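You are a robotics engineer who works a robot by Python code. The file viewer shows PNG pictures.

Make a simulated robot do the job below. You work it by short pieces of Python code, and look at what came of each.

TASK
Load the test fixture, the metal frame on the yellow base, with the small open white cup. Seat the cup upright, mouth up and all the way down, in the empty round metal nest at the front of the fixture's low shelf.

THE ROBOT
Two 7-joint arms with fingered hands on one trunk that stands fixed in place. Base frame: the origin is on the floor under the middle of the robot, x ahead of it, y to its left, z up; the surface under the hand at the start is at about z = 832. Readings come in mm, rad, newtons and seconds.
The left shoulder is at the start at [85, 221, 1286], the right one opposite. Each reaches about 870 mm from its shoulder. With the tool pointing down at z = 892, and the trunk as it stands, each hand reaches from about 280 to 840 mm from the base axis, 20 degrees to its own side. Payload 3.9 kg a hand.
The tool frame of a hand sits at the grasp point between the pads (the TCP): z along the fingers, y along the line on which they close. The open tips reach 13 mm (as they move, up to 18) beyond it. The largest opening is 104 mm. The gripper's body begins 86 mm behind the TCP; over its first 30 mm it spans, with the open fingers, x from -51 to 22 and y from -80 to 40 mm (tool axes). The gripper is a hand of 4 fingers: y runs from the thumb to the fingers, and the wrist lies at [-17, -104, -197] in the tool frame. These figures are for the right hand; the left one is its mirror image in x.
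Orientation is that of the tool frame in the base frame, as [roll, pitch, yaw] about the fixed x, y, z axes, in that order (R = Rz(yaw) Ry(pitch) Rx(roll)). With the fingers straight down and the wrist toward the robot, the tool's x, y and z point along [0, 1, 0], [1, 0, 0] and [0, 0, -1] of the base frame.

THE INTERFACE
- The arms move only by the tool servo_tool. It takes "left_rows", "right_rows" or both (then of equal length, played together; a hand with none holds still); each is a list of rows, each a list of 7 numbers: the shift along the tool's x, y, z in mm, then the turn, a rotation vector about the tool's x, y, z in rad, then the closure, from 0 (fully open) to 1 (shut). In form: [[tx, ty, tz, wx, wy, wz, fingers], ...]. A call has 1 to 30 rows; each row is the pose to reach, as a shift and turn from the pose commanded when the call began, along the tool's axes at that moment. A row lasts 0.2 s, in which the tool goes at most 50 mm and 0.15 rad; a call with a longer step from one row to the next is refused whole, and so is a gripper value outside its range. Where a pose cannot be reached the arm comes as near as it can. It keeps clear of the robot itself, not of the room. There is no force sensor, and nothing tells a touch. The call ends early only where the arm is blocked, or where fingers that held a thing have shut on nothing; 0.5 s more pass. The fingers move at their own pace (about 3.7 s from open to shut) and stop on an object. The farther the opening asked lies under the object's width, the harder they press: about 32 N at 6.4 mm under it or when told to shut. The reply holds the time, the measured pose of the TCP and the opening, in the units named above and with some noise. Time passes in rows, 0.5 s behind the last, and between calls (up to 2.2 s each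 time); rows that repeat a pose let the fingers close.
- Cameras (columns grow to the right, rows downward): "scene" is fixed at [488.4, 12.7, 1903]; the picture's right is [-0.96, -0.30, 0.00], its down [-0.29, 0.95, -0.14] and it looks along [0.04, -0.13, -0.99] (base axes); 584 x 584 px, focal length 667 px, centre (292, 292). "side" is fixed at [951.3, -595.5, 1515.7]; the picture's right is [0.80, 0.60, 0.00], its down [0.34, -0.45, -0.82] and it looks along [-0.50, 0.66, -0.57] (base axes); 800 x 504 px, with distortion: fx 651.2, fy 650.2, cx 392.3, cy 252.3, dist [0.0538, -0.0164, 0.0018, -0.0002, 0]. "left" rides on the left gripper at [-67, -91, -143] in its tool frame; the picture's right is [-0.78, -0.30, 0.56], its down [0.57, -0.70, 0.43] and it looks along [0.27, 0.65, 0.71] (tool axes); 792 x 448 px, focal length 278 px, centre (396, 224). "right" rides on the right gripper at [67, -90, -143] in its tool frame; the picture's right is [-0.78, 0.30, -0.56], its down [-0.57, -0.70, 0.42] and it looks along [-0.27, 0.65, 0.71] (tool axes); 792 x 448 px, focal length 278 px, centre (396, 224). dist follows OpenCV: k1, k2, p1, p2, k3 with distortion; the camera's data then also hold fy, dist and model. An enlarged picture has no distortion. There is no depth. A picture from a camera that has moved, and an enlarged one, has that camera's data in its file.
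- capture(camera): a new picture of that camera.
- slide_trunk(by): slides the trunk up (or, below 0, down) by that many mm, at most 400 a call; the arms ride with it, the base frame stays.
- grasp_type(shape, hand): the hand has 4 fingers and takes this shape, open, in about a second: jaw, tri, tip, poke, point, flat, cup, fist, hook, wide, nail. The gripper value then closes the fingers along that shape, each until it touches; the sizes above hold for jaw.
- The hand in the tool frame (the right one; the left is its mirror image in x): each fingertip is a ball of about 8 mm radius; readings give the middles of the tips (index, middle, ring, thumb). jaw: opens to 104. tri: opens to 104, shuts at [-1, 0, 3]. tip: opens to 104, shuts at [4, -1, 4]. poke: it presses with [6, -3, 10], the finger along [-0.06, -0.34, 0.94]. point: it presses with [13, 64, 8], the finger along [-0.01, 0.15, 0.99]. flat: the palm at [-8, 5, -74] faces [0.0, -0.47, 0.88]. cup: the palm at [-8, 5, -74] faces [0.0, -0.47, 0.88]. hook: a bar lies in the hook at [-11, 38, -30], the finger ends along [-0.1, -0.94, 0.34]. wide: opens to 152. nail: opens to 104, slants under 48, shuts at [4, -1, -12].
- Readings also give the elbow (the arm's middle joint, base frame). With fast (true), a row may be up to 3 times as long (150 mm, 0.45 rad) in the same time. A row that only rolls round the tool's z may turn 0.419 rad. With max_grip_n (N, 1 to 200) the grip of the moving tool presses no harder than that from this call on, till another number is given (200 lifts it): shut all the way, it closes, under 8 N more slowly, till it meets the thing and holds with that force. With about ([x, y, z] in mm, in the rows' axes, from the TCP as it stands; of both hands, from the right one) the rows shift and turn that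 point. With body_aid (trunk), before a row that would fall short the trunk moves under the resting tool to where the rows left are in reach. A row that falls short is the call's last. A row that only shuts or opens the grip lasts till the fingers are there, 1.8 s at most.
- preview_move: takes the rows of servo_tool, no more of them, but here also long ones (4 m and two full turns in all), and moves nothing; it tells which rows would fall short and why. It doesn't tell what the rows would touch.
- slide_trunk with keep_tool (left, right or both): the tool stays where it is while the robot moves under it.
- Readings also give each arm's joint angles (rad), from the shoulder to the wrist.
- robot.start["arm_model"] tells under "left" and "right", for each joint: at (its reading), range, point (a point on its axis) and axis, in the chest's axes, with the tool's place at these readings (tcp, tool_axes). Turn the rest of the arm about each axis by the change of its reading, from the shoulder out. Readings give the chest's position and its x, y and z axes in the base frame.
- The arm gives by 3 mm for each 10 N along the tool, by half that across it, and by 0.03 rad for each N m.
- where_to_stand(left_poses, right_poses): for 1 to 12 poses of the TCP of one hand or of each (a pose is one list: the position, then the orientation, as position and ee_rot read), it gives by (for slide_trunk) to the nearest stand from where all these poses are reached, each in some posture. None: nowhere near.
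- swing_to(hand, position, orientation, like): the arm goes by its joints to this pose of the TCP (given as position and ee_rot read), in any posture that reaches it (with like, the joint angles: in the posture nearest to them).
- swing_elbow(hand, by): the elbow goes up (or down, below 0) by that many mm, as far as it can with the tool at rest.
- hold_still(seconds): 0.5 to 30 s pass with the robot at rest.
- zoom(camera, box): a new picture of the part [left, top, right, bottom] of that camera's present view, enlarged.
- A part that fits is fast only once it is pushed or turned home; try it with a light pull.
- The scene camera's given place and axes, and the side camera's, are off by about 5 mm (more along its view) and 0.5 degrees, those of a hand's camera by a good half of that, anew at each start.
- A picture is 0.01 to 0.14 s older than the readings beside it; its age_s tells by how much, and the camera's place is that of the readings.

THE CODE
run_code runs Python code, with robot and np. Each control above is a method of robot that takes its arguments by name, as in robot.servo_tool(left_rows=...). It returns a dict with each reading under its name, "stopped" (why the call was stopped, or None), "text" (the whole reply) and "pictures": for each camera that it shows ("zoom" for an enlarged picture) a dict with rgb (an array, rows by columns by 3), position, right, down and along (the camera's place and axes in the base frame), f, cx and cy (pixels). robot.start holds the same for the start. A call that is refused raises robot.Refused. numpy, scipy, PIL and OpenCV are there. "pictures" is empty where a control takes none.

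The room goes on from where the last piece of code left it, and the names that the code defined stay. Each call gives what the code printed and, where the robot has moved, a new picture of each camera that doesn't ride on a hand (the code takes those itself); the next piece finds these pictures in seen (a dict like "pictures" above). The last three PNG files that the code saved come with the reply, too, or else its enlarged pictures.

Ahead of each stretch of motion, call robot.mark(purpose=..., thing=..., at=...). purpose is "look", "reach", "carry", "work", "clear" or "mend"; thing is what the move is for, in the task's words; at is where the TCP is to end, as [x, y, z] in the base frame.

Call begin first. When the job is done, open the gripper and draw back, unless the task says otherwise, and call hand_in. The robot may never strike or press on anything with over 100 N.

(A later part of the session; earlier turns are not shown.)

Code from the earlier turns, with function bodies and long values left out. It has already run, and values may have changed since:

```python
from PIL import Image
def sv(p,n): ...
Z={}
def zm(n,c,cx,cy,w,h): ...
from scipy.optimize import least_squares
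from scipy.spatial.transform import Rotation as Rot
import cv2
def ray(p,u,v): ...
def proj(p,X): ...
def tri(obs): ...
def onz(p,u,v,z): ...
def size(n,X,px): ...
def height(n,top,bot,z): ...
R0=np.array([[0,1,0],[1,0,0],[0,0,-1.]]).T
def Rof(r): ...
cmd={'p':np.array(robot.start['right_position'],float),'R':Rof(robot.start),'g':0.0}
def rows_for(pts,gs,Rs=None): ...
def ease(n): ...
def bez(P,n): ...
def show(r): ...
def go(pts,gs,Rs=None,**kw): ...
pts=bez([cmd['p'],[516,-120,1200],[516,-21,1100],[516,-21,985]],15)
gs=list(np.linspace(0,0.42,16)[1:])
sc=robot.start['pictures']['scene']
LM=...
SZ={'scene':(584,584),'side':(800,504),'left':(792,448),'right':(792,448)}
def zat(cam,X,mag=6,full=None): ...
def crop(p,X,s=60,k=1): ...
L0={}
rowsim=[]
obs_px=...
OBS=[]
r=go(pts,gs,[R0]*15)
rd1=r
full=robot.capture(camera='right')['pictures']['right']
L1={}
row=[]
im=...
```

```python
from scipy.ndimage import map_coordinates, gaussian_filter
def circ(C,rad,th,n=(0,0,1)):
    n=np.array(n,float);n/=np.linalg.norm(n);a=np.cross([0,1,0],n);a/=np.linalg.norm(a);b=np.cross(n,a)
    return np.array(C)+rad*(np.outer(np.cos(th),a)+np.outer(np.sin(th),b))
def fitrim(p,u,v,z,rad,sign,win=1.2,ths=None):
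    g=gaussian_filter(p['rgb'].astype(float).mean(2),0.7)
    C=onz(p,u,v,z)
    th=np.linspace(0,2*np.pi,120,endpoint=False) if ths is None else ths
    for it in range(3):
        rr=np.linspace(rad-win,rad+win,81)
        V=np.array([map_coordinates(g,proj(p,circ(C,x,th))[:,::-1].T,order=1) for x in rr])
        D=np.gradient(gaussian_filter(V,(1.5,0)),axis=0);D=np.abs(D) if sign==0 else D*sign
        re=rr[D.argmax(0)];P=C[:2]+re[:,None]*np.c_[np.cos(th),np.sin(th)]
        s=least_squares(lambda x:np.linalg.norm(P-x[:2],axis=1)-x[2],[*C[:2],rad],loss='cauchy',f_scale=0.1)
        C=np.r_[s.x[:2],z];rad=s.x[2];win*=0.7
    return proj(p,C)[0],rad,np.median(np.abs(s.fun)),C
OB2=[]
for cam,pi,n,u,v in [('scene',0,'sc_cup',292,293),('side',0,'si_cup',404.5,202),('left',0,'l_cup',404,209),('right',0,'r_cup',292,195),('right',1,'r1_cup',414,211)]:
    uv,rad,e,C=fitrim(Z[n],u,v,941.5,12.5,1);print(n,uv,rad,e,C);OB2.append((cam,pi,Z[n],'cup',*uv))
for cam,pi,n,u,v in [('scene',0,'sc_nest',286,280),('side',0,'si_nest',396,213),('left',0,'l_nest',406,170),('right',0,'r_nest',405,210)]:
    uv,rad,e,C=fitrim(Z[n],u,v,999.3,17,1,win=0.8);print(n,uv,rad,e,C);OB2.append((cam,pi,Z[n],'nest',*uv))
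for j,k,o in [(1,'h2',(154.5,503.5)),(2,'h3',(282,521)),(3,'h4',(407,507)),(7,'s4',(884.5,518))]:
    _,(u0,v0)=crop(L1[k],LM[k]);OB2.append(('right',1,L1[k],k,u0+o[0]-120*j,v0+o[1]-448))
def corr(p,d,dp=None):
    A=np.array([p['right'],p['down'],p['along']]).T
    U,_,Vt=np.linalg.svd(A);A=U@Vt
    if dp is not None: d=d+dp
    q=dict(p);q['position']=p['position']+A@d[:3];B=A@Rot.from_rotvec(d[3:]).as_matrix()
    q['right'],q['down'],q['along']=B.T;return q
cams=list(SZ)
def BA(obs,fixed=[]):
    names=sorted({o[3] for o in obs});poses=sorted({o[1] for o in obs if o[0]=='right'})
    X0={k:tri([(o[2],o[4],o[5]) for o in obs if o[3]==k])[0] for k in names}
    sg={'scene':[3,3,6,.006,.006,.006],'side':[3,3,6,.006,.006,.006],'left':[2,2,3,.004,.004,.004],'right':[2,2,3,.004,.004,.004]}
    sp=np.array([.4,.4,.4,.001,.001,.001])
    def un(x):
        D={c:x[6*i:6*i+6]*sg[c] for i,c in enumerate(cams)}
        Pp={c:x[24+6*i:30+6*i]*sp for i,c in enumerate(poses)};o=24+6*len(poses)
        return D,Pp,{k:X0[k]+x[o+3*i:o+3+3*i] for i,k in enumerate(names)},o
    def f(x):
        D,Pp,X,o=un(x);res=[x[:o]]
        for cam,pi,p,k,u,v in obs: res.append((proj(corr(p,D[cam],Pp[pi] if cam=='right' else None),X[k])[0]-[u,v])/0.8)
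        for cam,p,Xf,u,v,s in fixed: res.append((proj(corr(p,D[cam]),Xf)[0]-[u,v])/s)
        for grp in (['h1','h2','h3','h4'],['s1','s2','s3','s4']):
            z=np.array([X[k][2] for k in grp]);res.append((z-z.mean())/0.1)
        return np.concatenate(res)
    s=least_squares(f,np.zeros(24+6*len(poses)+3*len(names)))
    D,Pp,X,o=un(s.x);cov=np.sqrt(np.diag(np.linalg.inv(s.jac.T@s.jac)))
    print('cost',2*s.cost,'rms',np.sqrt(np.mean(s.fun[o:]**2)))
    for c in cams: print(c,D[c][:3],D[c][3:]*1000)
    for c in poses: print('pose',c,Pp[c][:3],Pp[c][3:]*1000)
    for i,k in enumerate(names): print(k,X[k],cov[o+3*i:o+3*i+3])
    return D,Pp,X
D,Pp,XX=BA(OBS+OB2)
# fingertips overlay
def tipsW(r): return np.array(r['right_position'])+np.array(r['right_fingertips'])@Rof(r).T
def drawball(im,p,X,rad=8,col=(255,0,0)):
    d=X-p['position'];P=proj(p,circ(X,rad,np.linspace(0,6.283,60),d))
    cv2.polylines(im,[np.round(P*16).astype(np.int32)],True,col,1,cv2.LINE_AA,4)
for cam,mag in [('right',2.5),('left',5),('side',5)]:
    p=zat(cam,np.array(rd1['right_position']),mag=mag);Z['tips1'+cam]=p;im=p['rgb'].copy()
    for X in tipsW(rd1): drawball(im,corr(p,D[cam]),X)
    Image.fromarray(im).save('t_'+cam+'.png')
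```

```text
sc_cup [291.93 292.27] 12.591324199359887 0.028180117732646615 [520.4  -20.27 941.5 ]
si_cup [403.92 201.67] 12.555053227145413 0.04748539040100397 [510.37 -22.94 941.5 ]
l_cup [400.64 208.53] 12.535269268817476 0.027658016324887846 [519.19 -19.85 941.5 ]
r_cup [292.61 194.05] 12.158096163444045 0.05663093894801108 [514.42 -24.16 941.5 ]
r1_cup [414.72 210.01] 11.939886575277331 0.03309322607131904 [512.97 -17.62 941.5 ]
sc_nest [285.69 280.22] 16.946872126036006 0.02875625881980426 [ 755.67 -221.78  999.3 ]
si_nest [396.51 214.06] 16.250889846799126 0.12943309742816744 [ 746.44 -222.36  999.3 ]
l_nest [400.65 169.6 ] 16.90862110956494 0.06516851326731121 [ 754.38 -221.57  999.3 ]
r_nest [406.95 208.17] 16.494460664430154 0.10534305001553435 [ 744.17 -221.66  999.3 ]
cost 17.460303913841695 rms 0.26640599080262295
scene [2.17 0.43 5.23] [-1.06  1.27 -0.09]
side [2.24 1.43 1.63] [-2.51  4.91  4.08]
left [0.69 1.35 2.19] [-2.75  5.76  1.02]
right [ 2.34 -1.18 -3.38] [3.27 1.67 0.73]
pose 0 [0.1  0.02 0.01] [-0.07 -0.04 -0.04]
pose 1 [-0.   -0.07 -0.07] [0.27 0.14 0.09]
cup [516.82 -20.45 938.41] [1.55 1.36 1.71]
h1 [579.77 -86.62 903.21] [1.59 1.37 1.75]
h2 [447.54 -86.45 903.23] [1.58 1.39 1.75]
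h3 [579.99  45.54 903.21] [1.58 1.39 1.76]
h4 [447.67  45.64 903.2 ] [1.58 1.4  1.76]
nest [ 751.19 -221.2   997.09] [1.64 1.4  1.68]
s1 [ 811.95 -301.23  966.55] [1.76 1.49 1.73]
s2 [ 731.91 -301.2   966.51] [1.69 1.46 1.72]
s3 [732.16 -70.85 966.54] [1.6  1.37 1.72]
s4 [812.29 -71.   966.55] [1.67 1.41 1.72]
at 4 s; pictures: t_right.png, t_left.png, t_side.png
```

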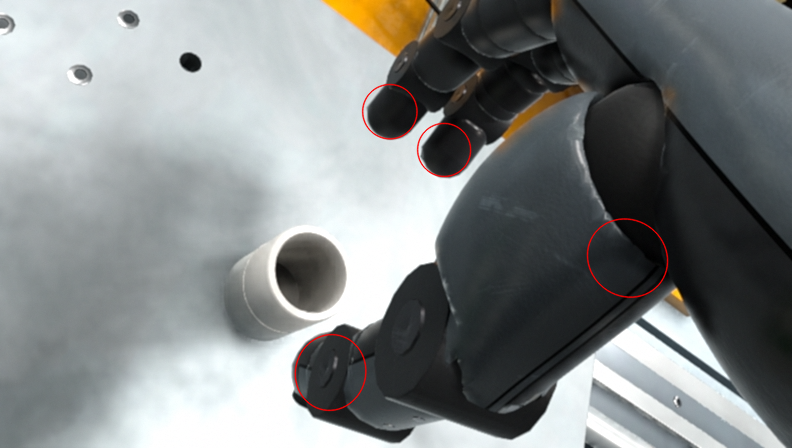

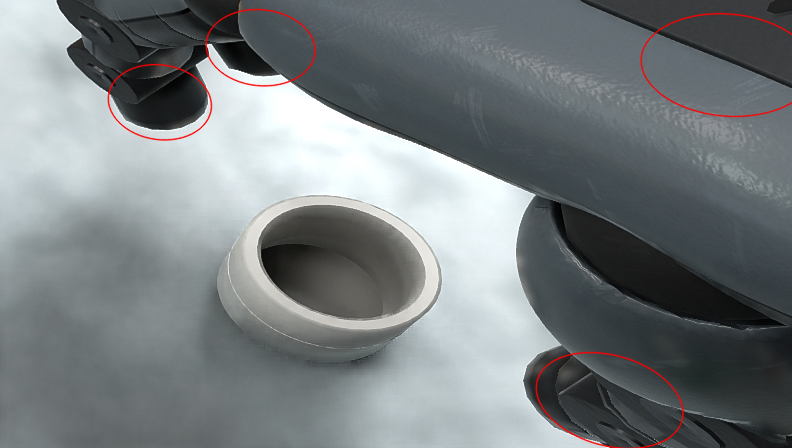

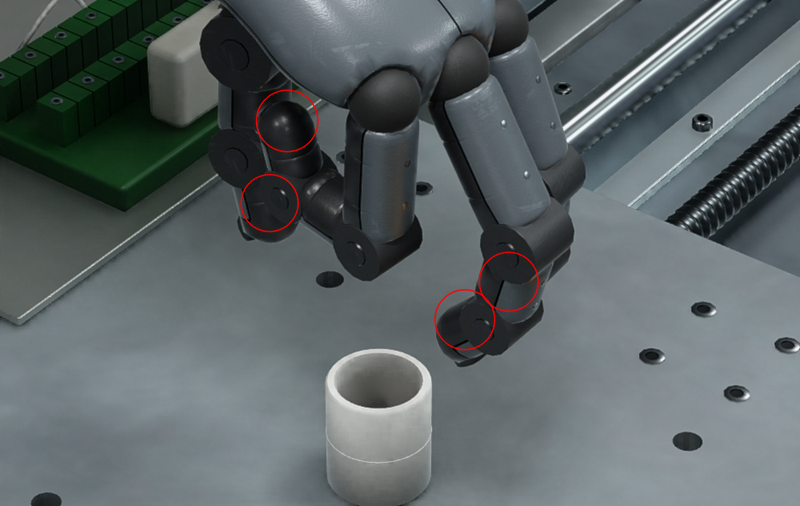

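```python
T=tipsW(rd1)
FX=[('side',Z['tips1side'],T[1],465,329,2),('side',Z['tips1side'],T[3],269,212,2),('side',Z['tips1side'],T[2],292,129,3),
('left',Z['tips1left'],T[0],158,95,3),('left',Z['tips1left'],T[3],599,394,5),
('right',Z['tips1right'],T[0],392,112,1.5),('right',Z['tips1right'],T[1],446,150,1.5)]
D,Pp,XX=BA(OBS+OB2,FX)
for cam,p,X,u,v,s in FX: print(cam,proj(corr(p,D[cam]),X)[0]-[u,v])
def drawc(im,p,C,rad,col=(255,0,0),n=(0,0,1),k=1):
    P=proj(p,circ(C,rad,np.linspace(0,6.283,90),n));P=(P+.5)*k-.5
    for q in P: cv2.circle(im,tuple(np.round(q*16).astype(int)),10,col,-1,cv2.LINE_AA,4)
p=Z['si_nest'];im=cv2.resize(p['rgb'],None,fx=3,fy=3,interpolation=cv2.INTER_CUBIC);q=corr(p,D['side'])
drawc(im,q,XX['nest'],17,k=3);drawc(im,q,XX['nest']-[0,0,9],16,(0,255,0),k=3)
Image.fromarray(im[300:1000,750:1650]).save('a.png')
p=Z['sc_nest'];im=cv2.resize(p['rgb'],None,fx=4,fy=4,interpolation=cv2.INTER_CUBIC);q=corr(p,D['scene'])
drawc(im,q,XX['nest'],17,k=4);drawc(im,q,XX['nest']-[0,0,9],16,(0,255,0),k=4)
Image.fromarray(im[720:1540,740:1560]).save('b.png')
```

```text
cost 24.226480881608847 rms 0.3248455764944418
scene [2.65 1.13 4.14] [-1.84  1.77 -0.13]
side [ 1.84 -0.43  3.04] [-1.92  4.93  4.03]
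left [-0.5   2.22  0.65] [-3.09  5.75  1.33]
right [ 1.68 -1.57 -5.5 ] [3.11 1.34 0.81]
pose 0 [ 0.06 -0.02  0.07] [-0.04 -0.06  0.01]
pose 1 [ 0.16 -0.08 -0.17] [0.28 0.35 0.02]
cup [515.39 -19.18 940.1 ] [0.31 0.32 0.43]
h1 [578.27 -85.29 904.93] [0.34 0.32 0.47]
h2 [446.16 -85.1  904.95] [0.37 0.36 0.47]
h3 [578.49  46.75 904.94] [0.34 0.38 0.47]
h4 [446.28  46.86 904.93] [0.38 0.39 0.47]
nest [ 749.57 -219.8   998.61] [0.55 0.49 0.51]
s1 [ 810.23 -299.7   968.1 ] [0.73 0.62 0.57]
s2 [ 730.28 -299.68  968.07] [0.64 0.55 0.57]
s3 [730.57 -69.56 968.1 ] [0.43 0.45 0.56]
s4 [810.62 -69.71 968.11] [0.54 0.55 0.57]
side [ 0.96 -0.63]
side [ 1.41 -0.76]
side [-3.92  0.47]
left [-0.86  0.72]
left [ 3.88 -3.54]
right [-0.12  0.18]
right [-0.54 -0.04]
at 4 s; pictures: a.png, b.png
```

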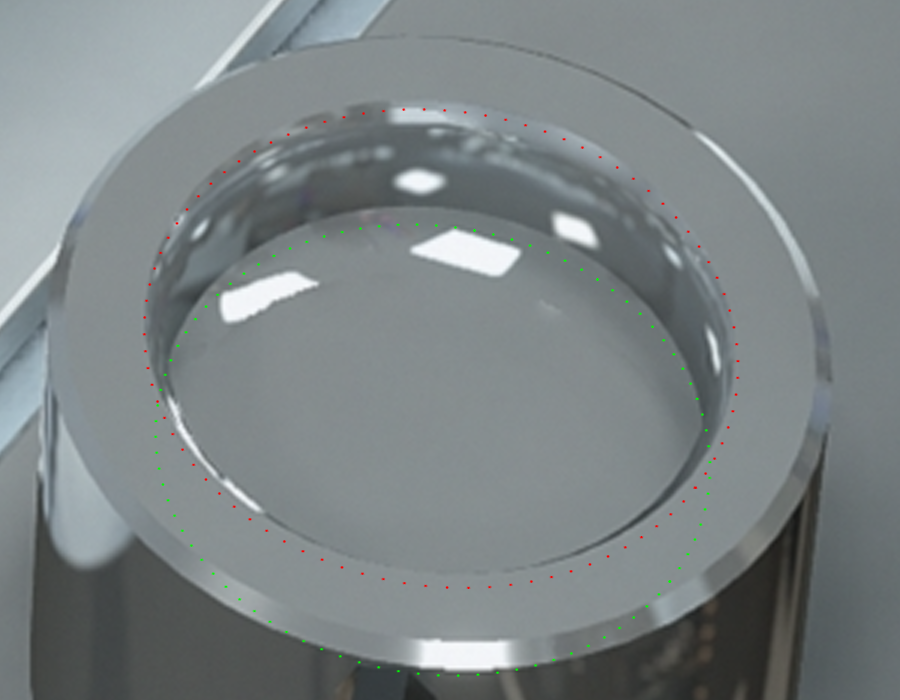

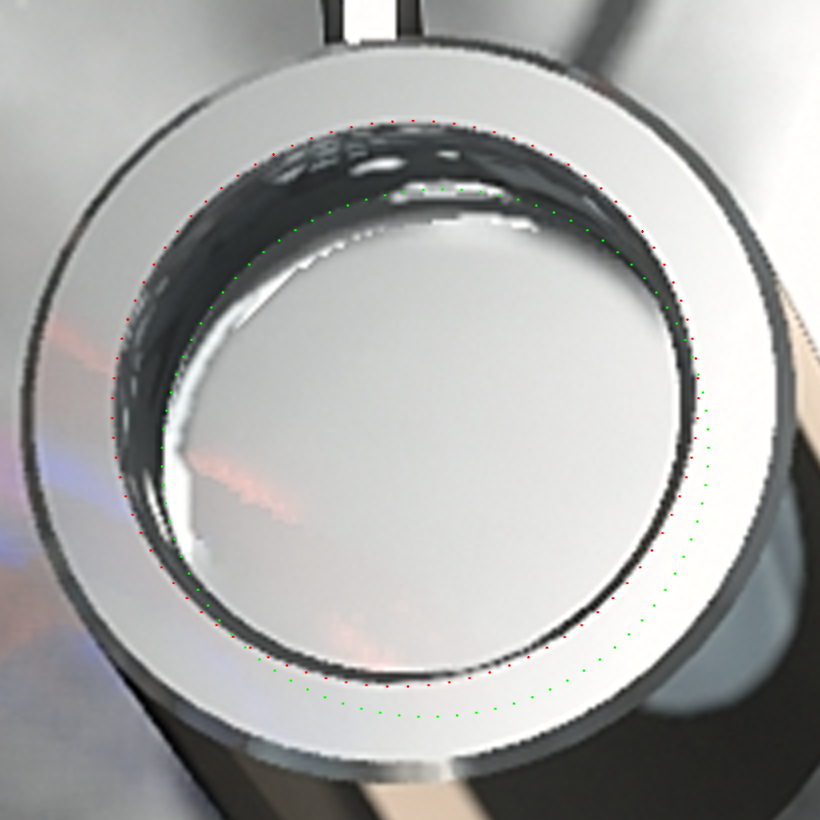

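```python
robot.mark(purpose='reach',thing='small open white cup',at=[515,-18.5,932.5])
d=np.array([514.9,-18.5,932.5])-np.array(rd1['right_position'])
p0=cmd['p'].copy()
pts=[p0+d*s for s in ease(5)]+[p0+d]
gs=[0.44,0.46,0.48,0.51,0.55,1.0]
rd2=go(pts,gs,max_grip_n=12)
for cam,mag in [('right',3),('left',4),('side',5)]:
    p=zat(cam,[515,-19,930],mag=mag);Z['g'+cam]=p;sv(p,'t_'+cam+'.png')
```

```text
stopped None
time 7.7
right_position [514.3, -20.4, 931.3]
right_ee_rot [3.141, 0.002, 1.572]
right_finger_gap 23.5
right_fingertips [[8.6, 19.0, 4.1], [-11.3, 17.3, 2.7], [-30.3, -6.5, -60.1], [0.7, -21.2, 2.1]]
right_joint angles [0.819, 0.733, -1.299, 2.033, 0.316, -1.417, 1.518]
right_elbow [290.2, -366.7, 1139.6]
chest position [1.6, -0.3, 1278.1]
left_position [564.6, 175.9, 1227.0]
at 8 s; pictures: scene, side, t_right.png, t_left.png, t_side.png
```

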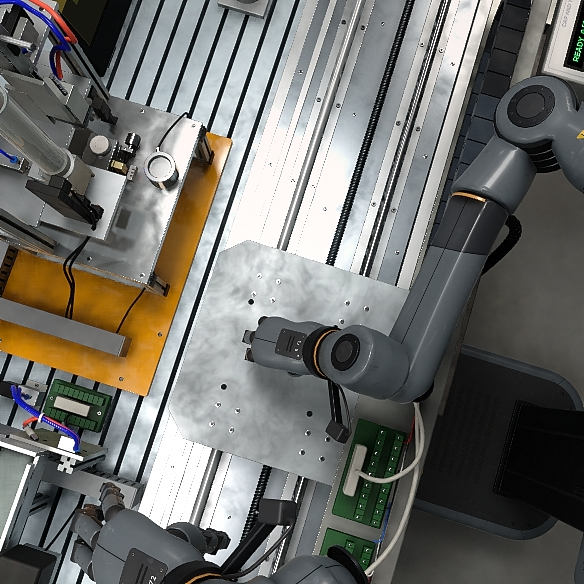

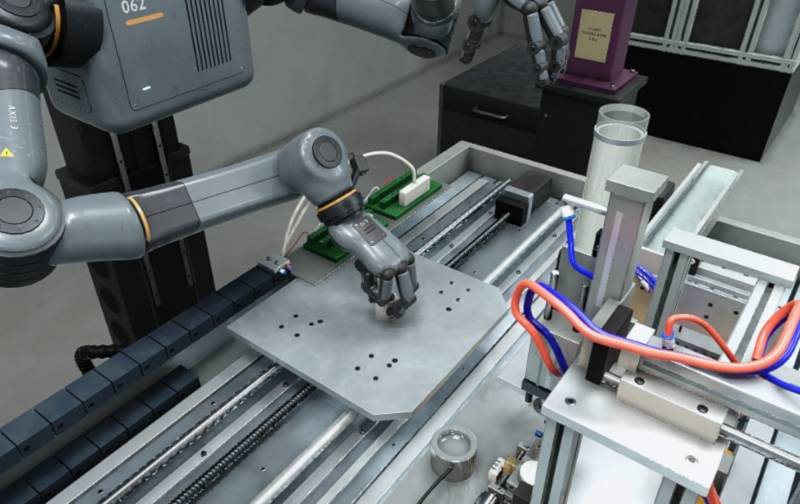

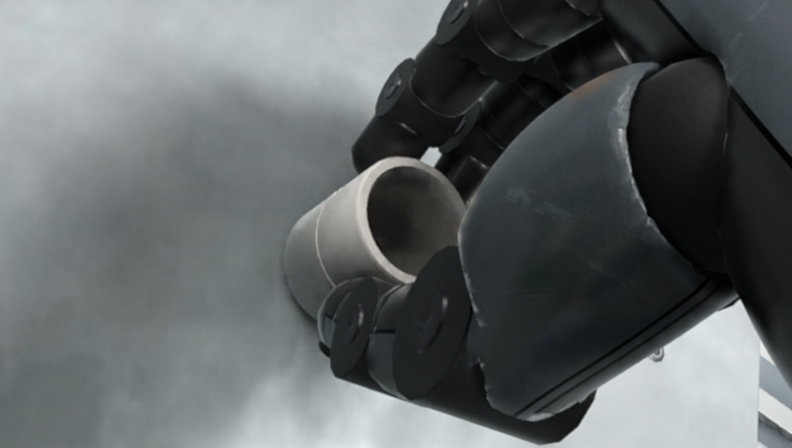

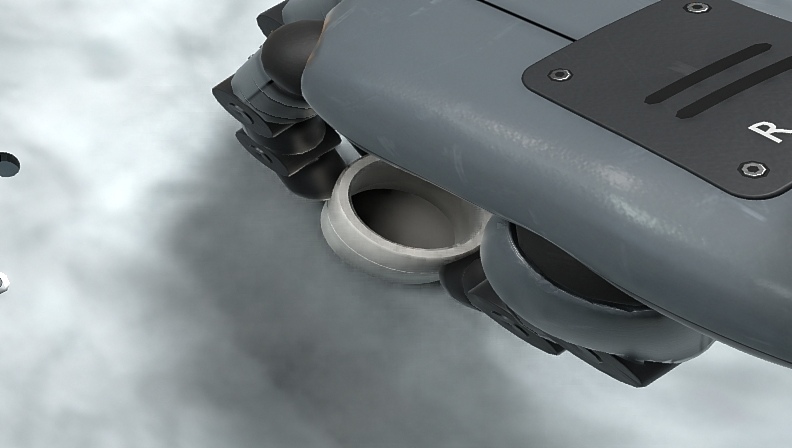

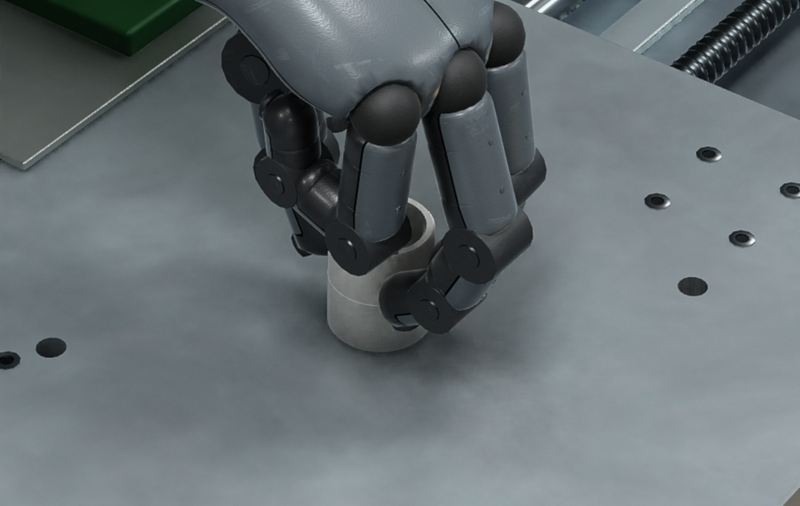

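```python
OB2=[o if not(o[0]=='side' and o[3]=='nest') else (*o[:4],396.8,211.4) for o in OB2]
D,Pp,XX=BA(OBS+OB2,FX)
print('knuckle',onz(corr(seen['scene'],D['scene']),243,337,965)-rd2['right_position'])
def drawcup(im,q,top,n=(0,0,1),k=1):
    n=np.array(n,float);n/=np.linalg.norm(n)
    drawc(im,q,top,12.5,(255,0,0),n,k);drawc(im,q,top-n*0.5,14.9,(0,255,0),n,k);drawc(im,q,top-n*19.2,15,(0,128,255),n,k);drawc(im,q,top-n*34.5,14.9,(255,0,255),n,k)
def view(p,cam,top,n=(0,0,1),k=3,s=140,extra=None):
    q=corr(p,D[cam]);im=cv2.resize(p['rgb'],None,fx=k,fy=k,interpolation=cv2.INTER_CUBIC);drawcup(im,q,top,n,k)
    if extra: extra(im,q,k)
    u,v=(proj(q,top-[0,0,17])[0]*k).astype(int)
    return im[max(v-s*k,0):v+s*k,max(u-s*k,0):u+s*k]
Image.fromarray(view(Z['gright'],'right',XX['cup'])).save('a.png')
Image.fromarray(view(Z['gside'],'side',XX['cup'])).save('b.png')
Image.fromarray(view(Z['si_cup'],'side',XX['cup'])).save('c.png')
off=cmd['p']-np.array(rd2['right_position']);print(off)
pts=bez([cmd['p'],cmd['p']+[0,0,130],[570,-222,1085],[670,-222,1065],[748.5,-221.5,1042]],16)
print(np.array(pts))
print(robot.preview_move(right_rows=rows_for(pts,[1]*16))['text'])
```

```text
cost 23.945586161943375 rms 0.32003892603576556
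scene [2.73 1.26 4.09] [-1.71  1.67 -0.23]
side [1.71 0.14 2.85] [-1.27  5.06  3.99]
left [-0.56  2.27  0.52] [-2.95  5.61  1.19]
right [ 1.63 -1.53 -5.6 ] [3.42 1.58 0.68]
pose 0 [ 0.05 -0.03  0.05] [ 0.   -0.08 -0.01]
pose 1 [ 0.17 -0.09 -0.16] [0.28 0.38 0.04]
cup [515.39 -19.18 940.13] [0.31 0.32 0.43]
h1 [578.29 -85.3  904.97] [0.34 0.33 0.47]
h2 [446.17 -85.12 904.98] [0.37 0.36 0.47]
h3 [578.5   46.78 904.97] [0.34 0.38 0.47]
h4 [446.27  46.87 904.98] [0.38 0.39 0.47]
nest [ 749.52 -219.69  998.87] [0.55 0.49 0.51]
s1 [ 810.23 -299.63  968.3 ] [0.73 0.62 0.57]
s2 [ 730.27 -299.62  968.26] [0.64 0.55 0.57]
s3 [730.54 -69.51 968.29] [0.43 0.45 0.56]
s4 [810.58 -69.65 968.3 ] [0.54 0.55 0.57]
knuckle [54.22 -8.45 33.7 ]
[ 1.3 -0.8  1.2]
[[ 515.63  -21.29  937.02]
 [ 515.99  -22.58  949.73]
 [ 517.52  -27.63  968.84]
 [ 521.4   -39.29  991.41]
 [ 528.72  -58.58 1013.75]
 [ 540.06  -84.1  1033.09]
 [ 555.72 -113.24 1048.12]
 [ 575.86 -143.16 1058.45]
 [ 600.46 -170.92 1064.01]
 [ 628.79 -193.6  1065.04]
 [ 658.88 -209.09 1062.34]
 [ 687.73 -217.42 1057.35]
 [ 712.64 -220.7  1051.71]
 [ 731.85 -221.49 1046.72]
 [ 744.16 -221.52 1043.26]
 [ 748.5  -221.5  1042.  ]]
every row is in reach
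right fingertips at the last pose, as now bent (base frame): [[767.0, -213.0, 1037.0], [765.0, -232.0, 1038.0], [741.0, -251.0, 1101.0], [727.0, -221.0, 1039.0]]
at 8 s; pictures: scene, side, a.png, b.png, c.png
```

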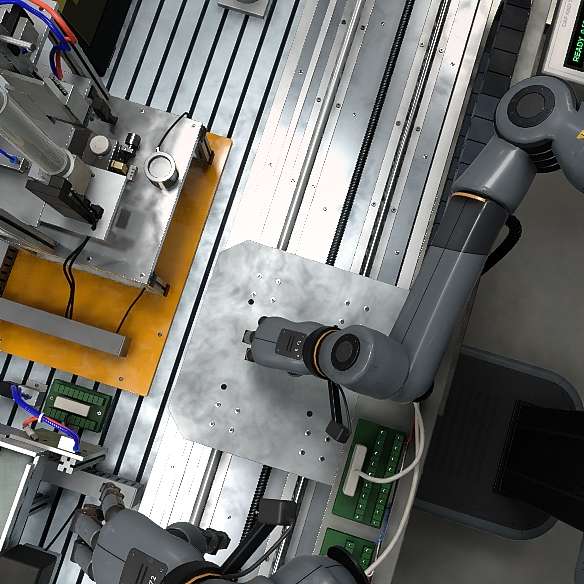

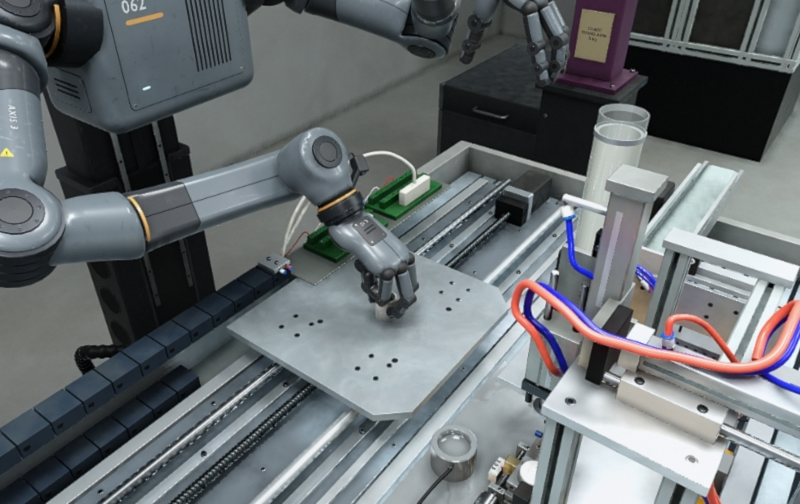

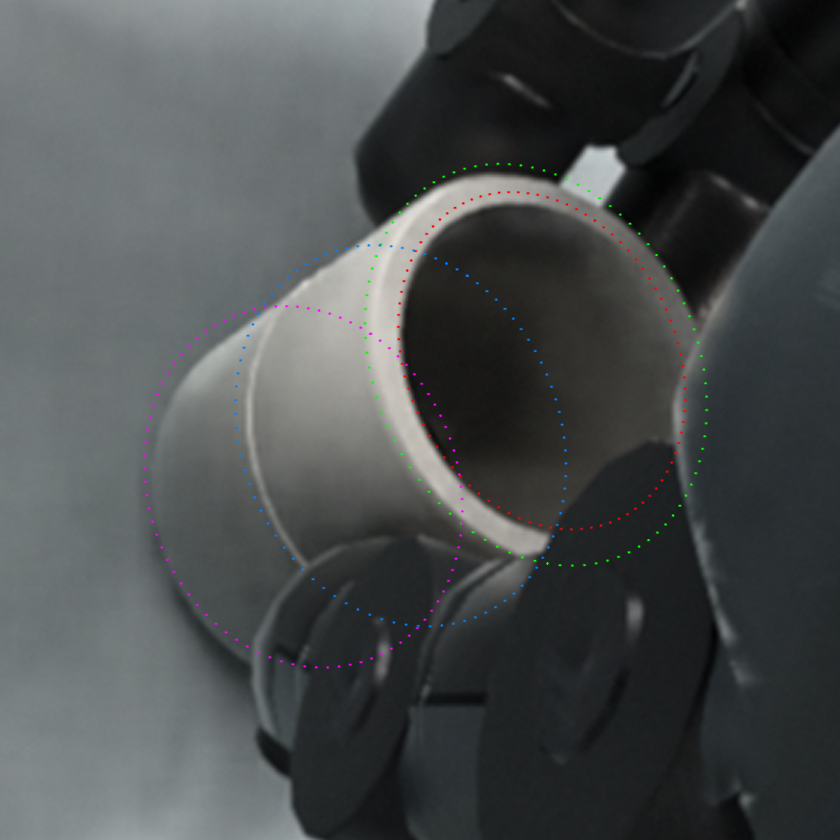

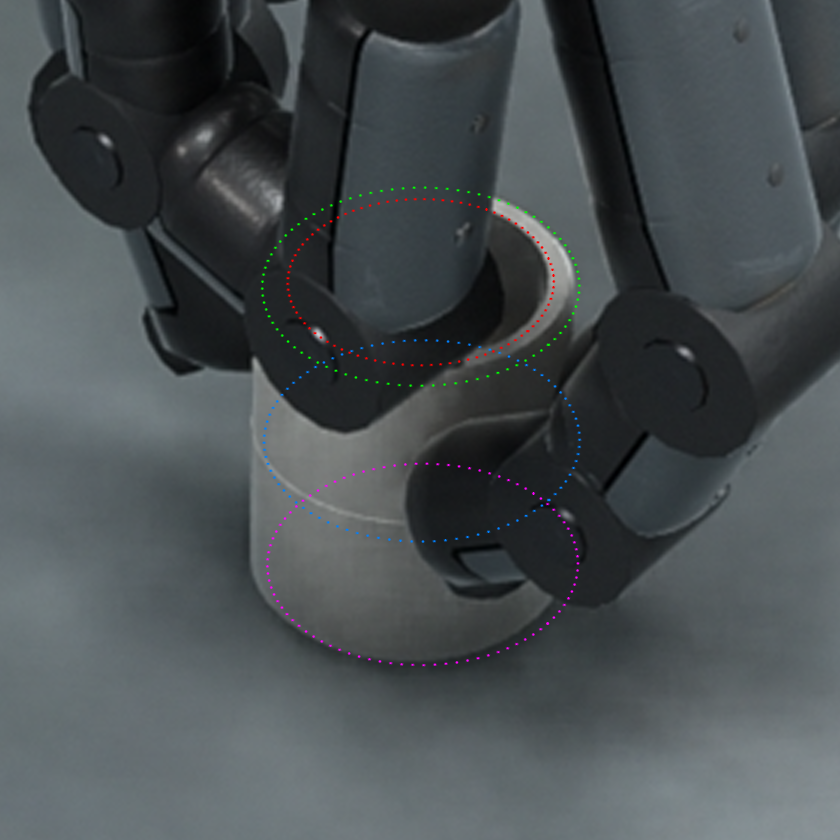

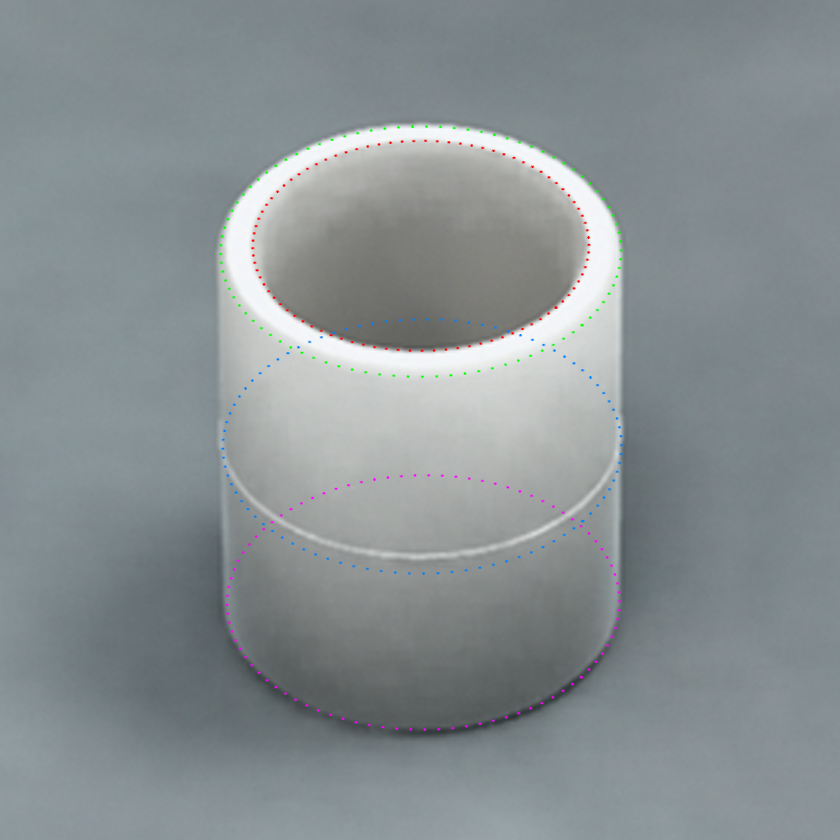

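```python
robot.mark(purpose='carry',thing='small open white cup',at=[749.5,-220,1036])
pts=bez([cmd['p'],cmd['p']+[0,0,135],[570,-222,1085],[680,-222,1062],[750,-221,1036]],17)
rd3=go(pts,[1]*17)
for cam,mag in [('right',3),('left',6),('side',5),('scene',6)]:
    p=zat(cam,[750,-220,1015],mag=mag);Z['h'+cam]=p
    if cam!='scene': sv(p,'t_'+cam+'.png')
```

```text
stopped stopped in row 8 (right hand): the held thing left the tool; the commanded pose is now the measured one
time 9.5
right_position [552.2, -107.6, 1046.7]
right_ee_rot [-3.141, 0.0, 1.572]
right_finger_gap 6.4
right_fingertips [[7.3, 10.5, 3.7], [-10.7, 10.1, 3.8], [-29.9, -6.9, -54.9], [-0.5, -12.0, 3.4]]
right_joint angles [0.888, 1.028, -1.03, 2.192, 0.651, -1.415, 1.319]
right_elbow [276.5, -424.0, 1206.9]
chest position [0.3, -1.0, 1278.5]
left_position [566.7, 176.2, 1225.9]
at 10 s; pictures: scene, side, t_right.png, t_left.png, t_side.png
```

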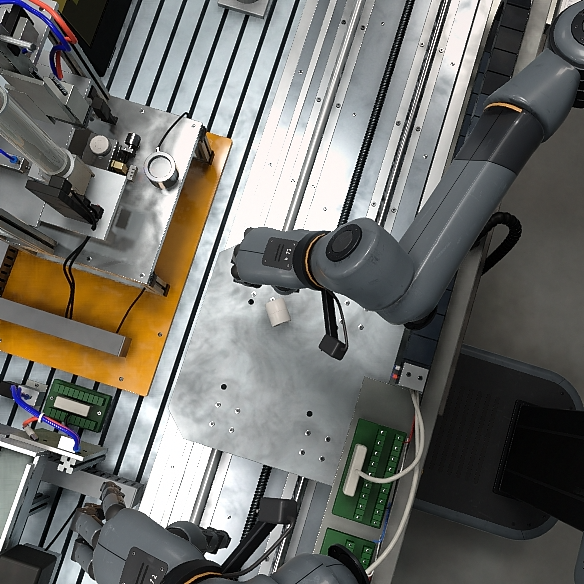

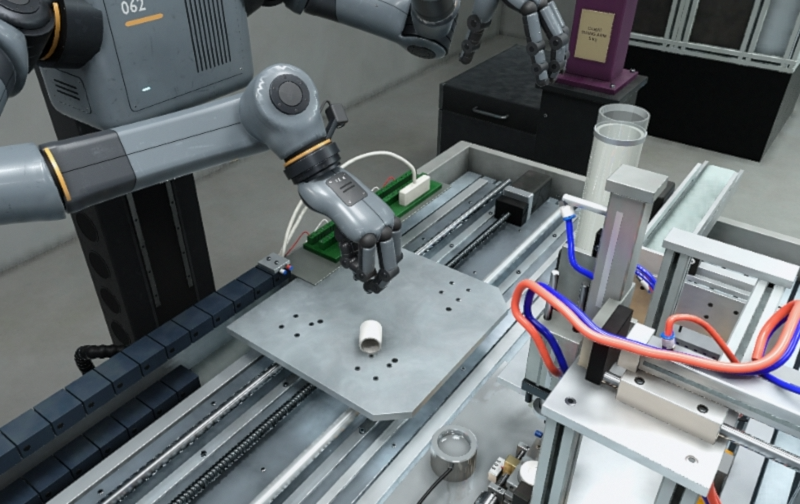

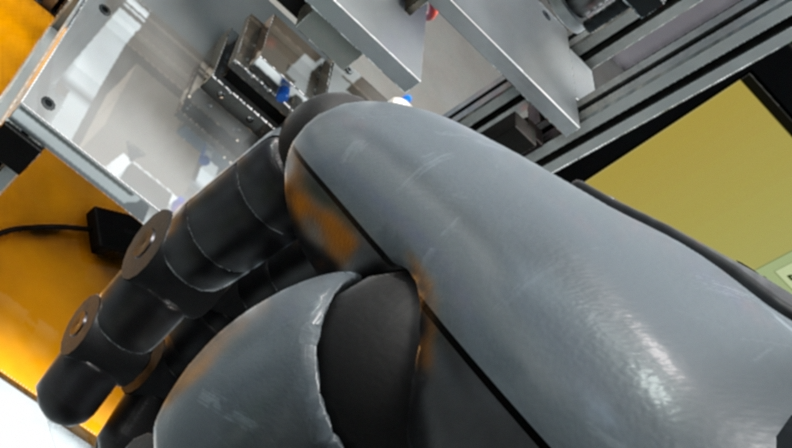

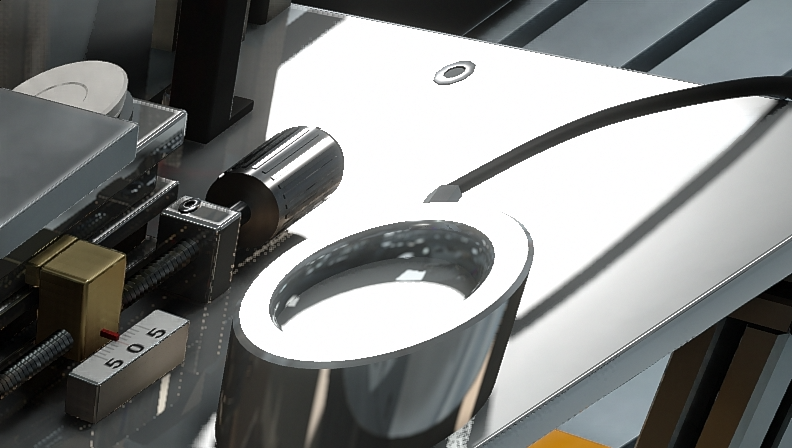

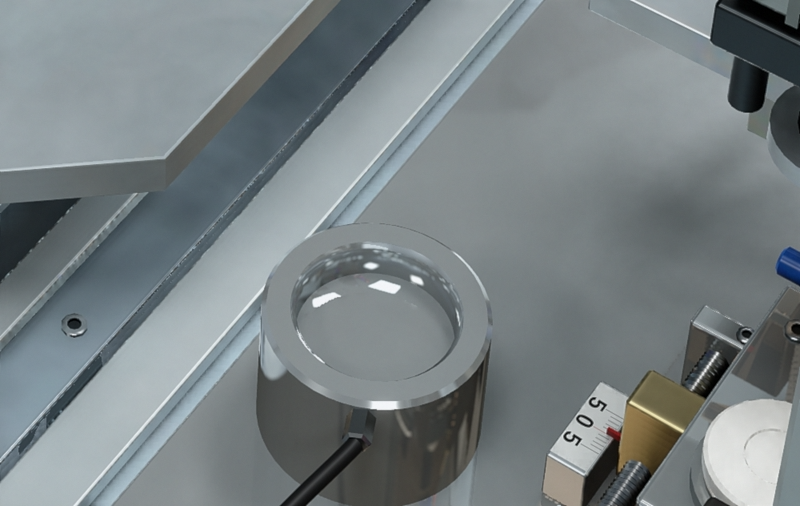

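```python
print(rd3['text'])
for cam in ['scene','side']:
    Z['m'+cam]=robot.capture(camera=cam)['pictures'][cam]
sv(Z['mscene'],'a.png')
sv(Z['mside'],'b.png')
Z['mright']=robot.capture(camera='right')['pictures']['right'];sv(Z['mright'],'c.png')
print(rd3['pictures'].keys())
```

```text
time: 9.5
left_position: [566.7, 176.2, 1225.9]
left_ee_rot: [-3.14, 0.0, 1.57]
left_finger_gap: 103.7
left_shape: jaw
left_fingertips: [[-12.6, 58.7, 3.0], [9.9, 60.3, 4.2], [34.7, 60.0, -0.3], [0.7, -60.1, 0.9]]
left_joint angles: [0.855, 0.812, -0.342, 2.126, 0.829, -1.909, 0.876]
left_elbow: [297.2, 390.0, 1183.6]
right_position: [552.2, -107.6, 1046.7]
right_ee_rot: [-3.141, 0.0, 1.572]
right_finger_gap: 6.4
right_shape: tri
right_fingertips: [[7.3, 10.5, 3.7], [-10.7, 10.1, 3.8], [-29.9, -6.9, -54.9], [-0.5, -12.0, 3.4]]
right_joint angles: [0.888, 1.028, -1.03, 2.192, 0.651, -1.415, 1.319]
right_elbow: [276.5, -424.0, 1206.9]
right joints allow a turn about the tool's z of: [1.745, -4.189]
trunk travel left (down, up): [-731.0, 209.0]
chest position: [0.3, -1.0, 1278.5]
chest axes: [[1.0, -0.0001, -0.0002], [0.0001, 1.0, 0.0008], [0.0002, -0.0008, 1.0]]
stopped in row 8 (right hand): the held thing left the tool; the commanded pose is now the measured one
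dict_keys([])
at 10 s; pictures: a.png, b.png, c.png
```

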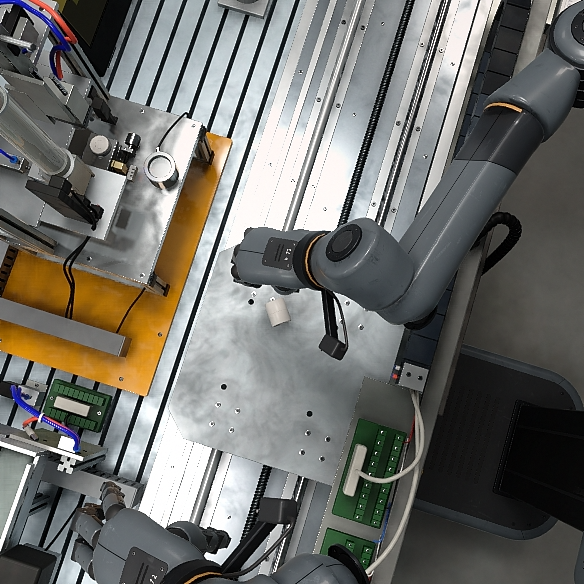

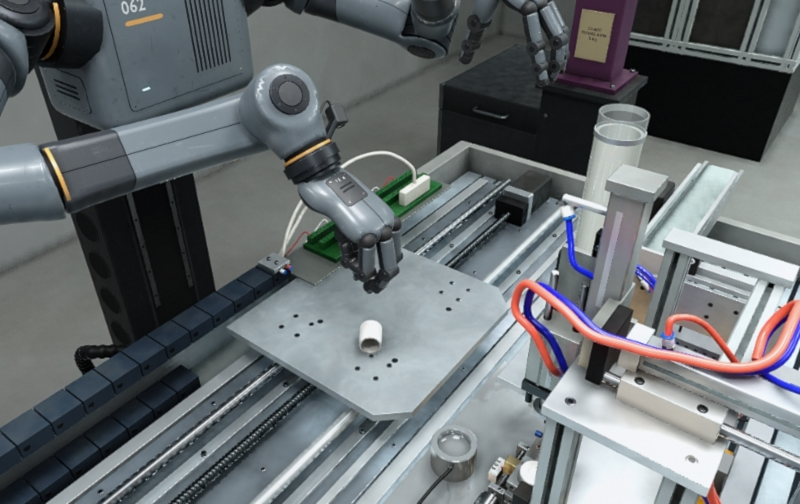

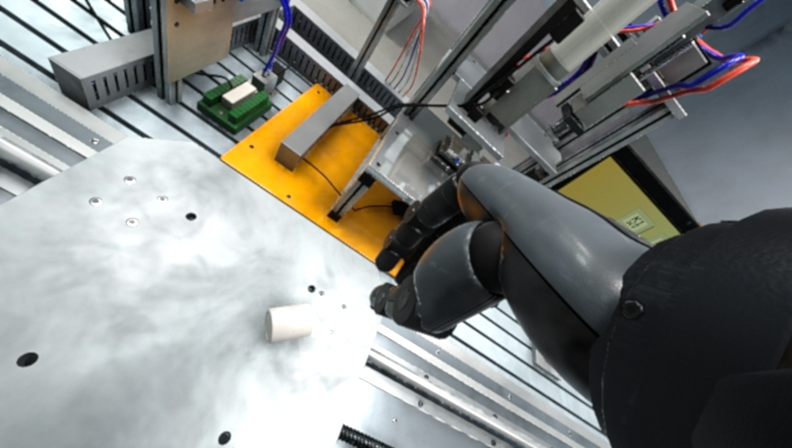

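```python
c0=onz(corr(Z['mscene'],D['scene']),277.5,311,920);print(c0)
for cam,mag in [('scene',6),('right',4),('left',6),('side',6)]:
    p=zat(cam,c0,mag=mag);Z['k'+cam]=p
    if p is not None: print(cam,p['position'],p.get('age_s'))
sv(Z['kscene'],'a.png');sv(Z['kside'],'b.png')
Image.fromarray(np.vstack([Z['kright']['rgb'],Z['kleft']['rgb']])).save('c.png')
# ring finger knuckle in the tool frame
q=corr(Z['tips1side'],D['side'])
def onx(q,u,v,rd,xt):
    o,d=ray(q,u,v);R=Rof(rd);o=R.T@(o-rd['right_position']);d=R.T@d
    return o+d*(xt-o[0])/d[0]
print('ring PIP',onx(q,355,252,rd1,-42),'ring DIP',onx(q,310,200,rd1,-36),'mid PIP',onx(q,505,255,rd1,-20),'mid DIP',onx(q,480,331,rd1,-19),'mid nail',onx(q,460,365,rd1,-14))
q=corr(Z['gside'],D['side'])
print('ring PIP',onx(q,345,248,rd2,-42),'mid PIP',onx(q,469,256,rd2,-20),'mid DIP',onx(q,429,309,rd2,-19),'mid nail',onx(q,400,331,rd2,-14))
print('thumb IP',onx(q,271,182,rd2,-10),'thumb nail',onx(q,300,255,rd2,-4))
```

```text
[535.59 -82.4  920.  ]
scene [ 488.4   12.7 1903. ] 0.119
right [ 462.8  -40.6 1189. ] 0.111
left [ 475.2  107.7 1368.7] 0.094
side [ 951.3 -595.5 1515.7] 0.109
ring PIP [-42.    23.97 -34.37] ring DIP [-36.     4.78 -39.2 ] mid PIP [-20.    55.49 -34.22] mid DIP [-19.    47.38  -5.36] mid nail [-14.    37.54  13.73]
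ring PIP [-42.    21.   -37.98] mid PIP [-20.    45.72 -32.87] mid DIP [-19.    31.86  -6.96] mid nail [-14.    18.21  11.19]
thumb IP [-10.   -30.23 -16.63] thumb nail [ -4.   -25.19  11.32]
at 10 s; pictures: a.png, b.png, c.png
```

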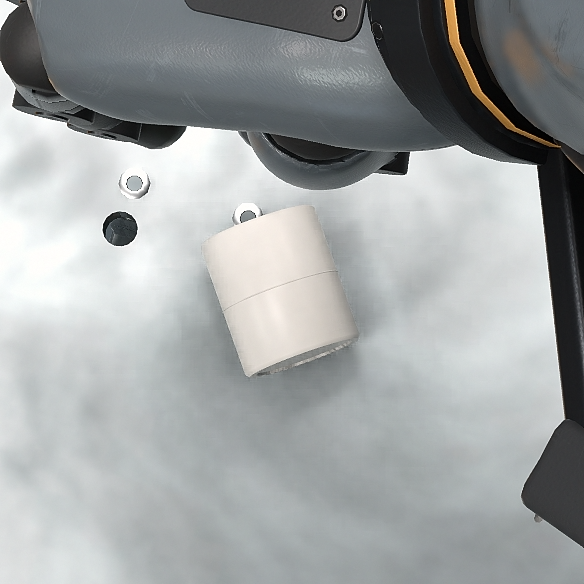

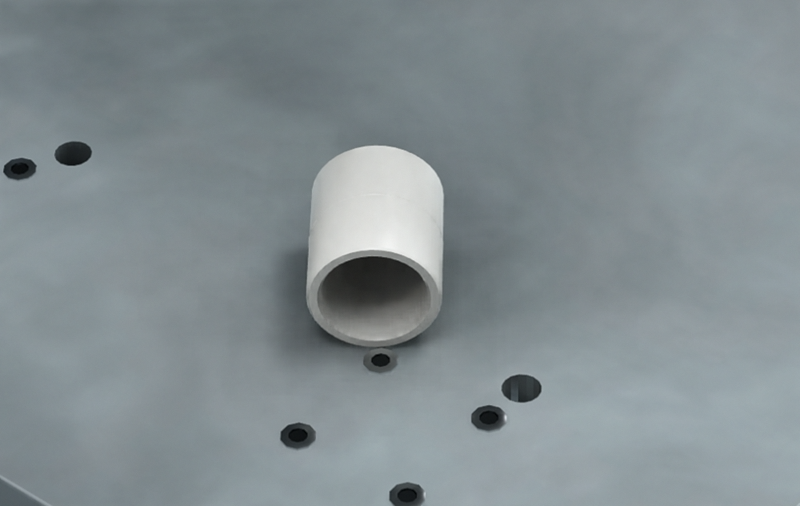

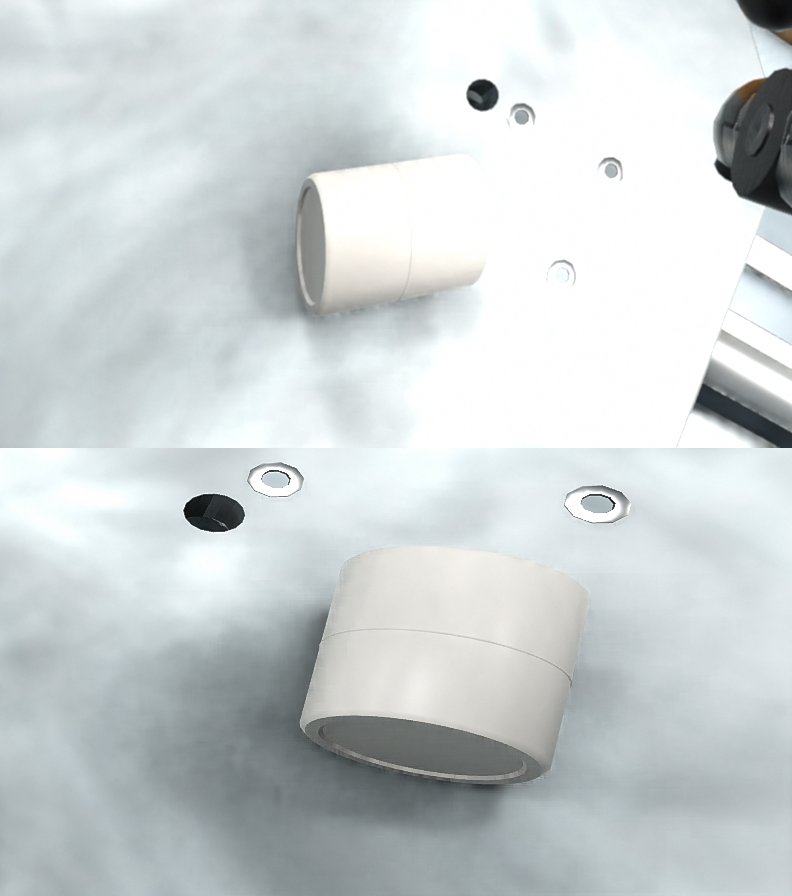

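```python
def drawcup(im,q,top,n=(0,0,1),k=1):
    n=np.array(n,float);n/=np.linalg.norm(n)
    drawc(im,q,top,12.5,(255,0,0),n,k);drawc(im,q,top-n*0.5,14.9,(0,255,0),n,k);drawc(im,q,top-n*17.5,15,(0,128,255),n,k);drawc(im,q,top-n*34.5,14.9,(255,0,255),n,k)
def view(p,cam,top,n=(0,0,1),k=3,s=140,extra=None,dp=None):
    n=np.array(n,float)
    q=corr(p,D[cam],dp);im=cv2.resize(p['rgb'],None,fx=k,fy=k,interpolation=cv2.INTER_CUBIC);drawcup(im,q,top,n,k)
    if extra: extra(im,q,k)
    u,v=(proj(q,top-n*17)[0]*k).astype(int)
    return im[max(v-s*k,0):v+s*k,max(u-s*k,0):u+s*k]
qs=corr(Z['kscene'],D['scene']);qi=corr(Z['kside'],D['side'])
cs=[onz(qs,u,v,920) for u,v in [(200.5,243),(313,206),(359,339),(247,377)]]
top=(cs[0]+cs[1])/2;bot=(cs[2]+cs[3])/2;print(top,bot,np.linalg.norm(top-bot),onz(qi,374,298,920))
ax=(top-bot)/np.linalg.norm(top-bot);mid=(top+bot)/2;top=mid+17.5*ax;print(ax,np.degrees(np.arctan2(ax[1],ax[0])))
Image.fromarray(view(Z['kscene'],'scene',top,ax,s=110)).save('a.png')
Image.fromarray(view(Z['kside'],'side',top,ax,s=110)).save('b.png')
p=zat('right',np.array(rd3['right_position']),mag=4);im=p['rgb'].copy()
for X in tipsW(rd3): drawball(im,corr(p,D['right']),X)
Image.fromarray(im).save('c.png')
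cmd={'p':np.array(rd3['right_position'],float),'R':Rof(rd3),'g':1.0}
def RR(yaw,tilt):
    # tilt>0: body leans to the ring-finger side
    return Rot.from_euler('z',yaw,degrees=True).as_matrix()@R0@Rot.from_euler('y',tilt,degrees=True).as_matrix()
yaw0=np.degrees(np.arctan2(ax[1],ax[0]))+90
print(RR(yaw0,35))
for al in (30,40):
  for y2 in (yaw0,60,90):
    P=[mid+[0,0,50],mid,mid+[0,0,25],[640,-200,1050],[750,-220,1045],[750,-220,1015]]
    Rs=[RR(yaw0,al),RR(yaw0,al),RR(yaw0,al-90),RR(y2,al-90),RR(y2,al-90),RR(y2,al-90)]
    print(al,y2,robot.preview_move(right_rows=rows_for(P,[0.5]*6,Rs))['text'])
```

```text
[544.75 -94.85 920.  ] [523.93 -66.53 920.  ] 35.15168734760222 [544.63 -94.56 920.  ]
[ 0.59 -0.81  0.  ] -53.665611379543606
[[-0.49  0.81 -0.34]
 [ 0.66  0.59  0.46]
 [ 0.57  0.   -0.82]]
30 36.334388620456394 every row is in reach
right fingertips at the last pose, as now bent (base frame): [[760.0, -211.0, 1005.0], [764.0, -220.0, 1022.0], [727.0, -197.0, 1067.0], [743.0, -227.0, 1013.0]]
30 60 every row is in reach
right fingertips at the last pose, as now bent (base frame): [[756.0, -208.0, 1005.0], [763.0, -215.0, 1022.0], [720.0, -208.0, 1067.0], [747.0, -230.0, 1013.0]]
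30 90 every row is in reach
right fingertips at the last pose, as now bent (base frame): [[751.0, -207.0, 1005.0], [760.0, -209.0, 1022.0], [719.0, -225.0, 1067.0], [754.0, -230.0, 1013.0]]
40 36.334388620456394 every row is in reach
right fingertips at the last pose, as now bent (base frame): [[759.0, -210.0, 1006.0], [764.0, -221.0, 1020.0], [732.0, -204.0, 1072.0], [743.0, -227.0, 1012.0]]
40 60 every row is in reach
right fingertips at the last pose, as now bent (base frame): [[755.0, -207.0, 1006.0], [764.0, -215.0, 1020.0], [729.0, -213.0, 1072.0], [747.0, -230.0, 1012.0]]
40 90 every row is in reach
right fingertips at the last pose, as now bent (base frame): [[749.0, -207.0, 1006.0], [761.0, -209.0, 1020.0], [729.0, -225.0, 1072.0], [753.0, -230.0, 1012.0]]
at 10 s; pictures: scene, side, a.png, b.png, c.png
```

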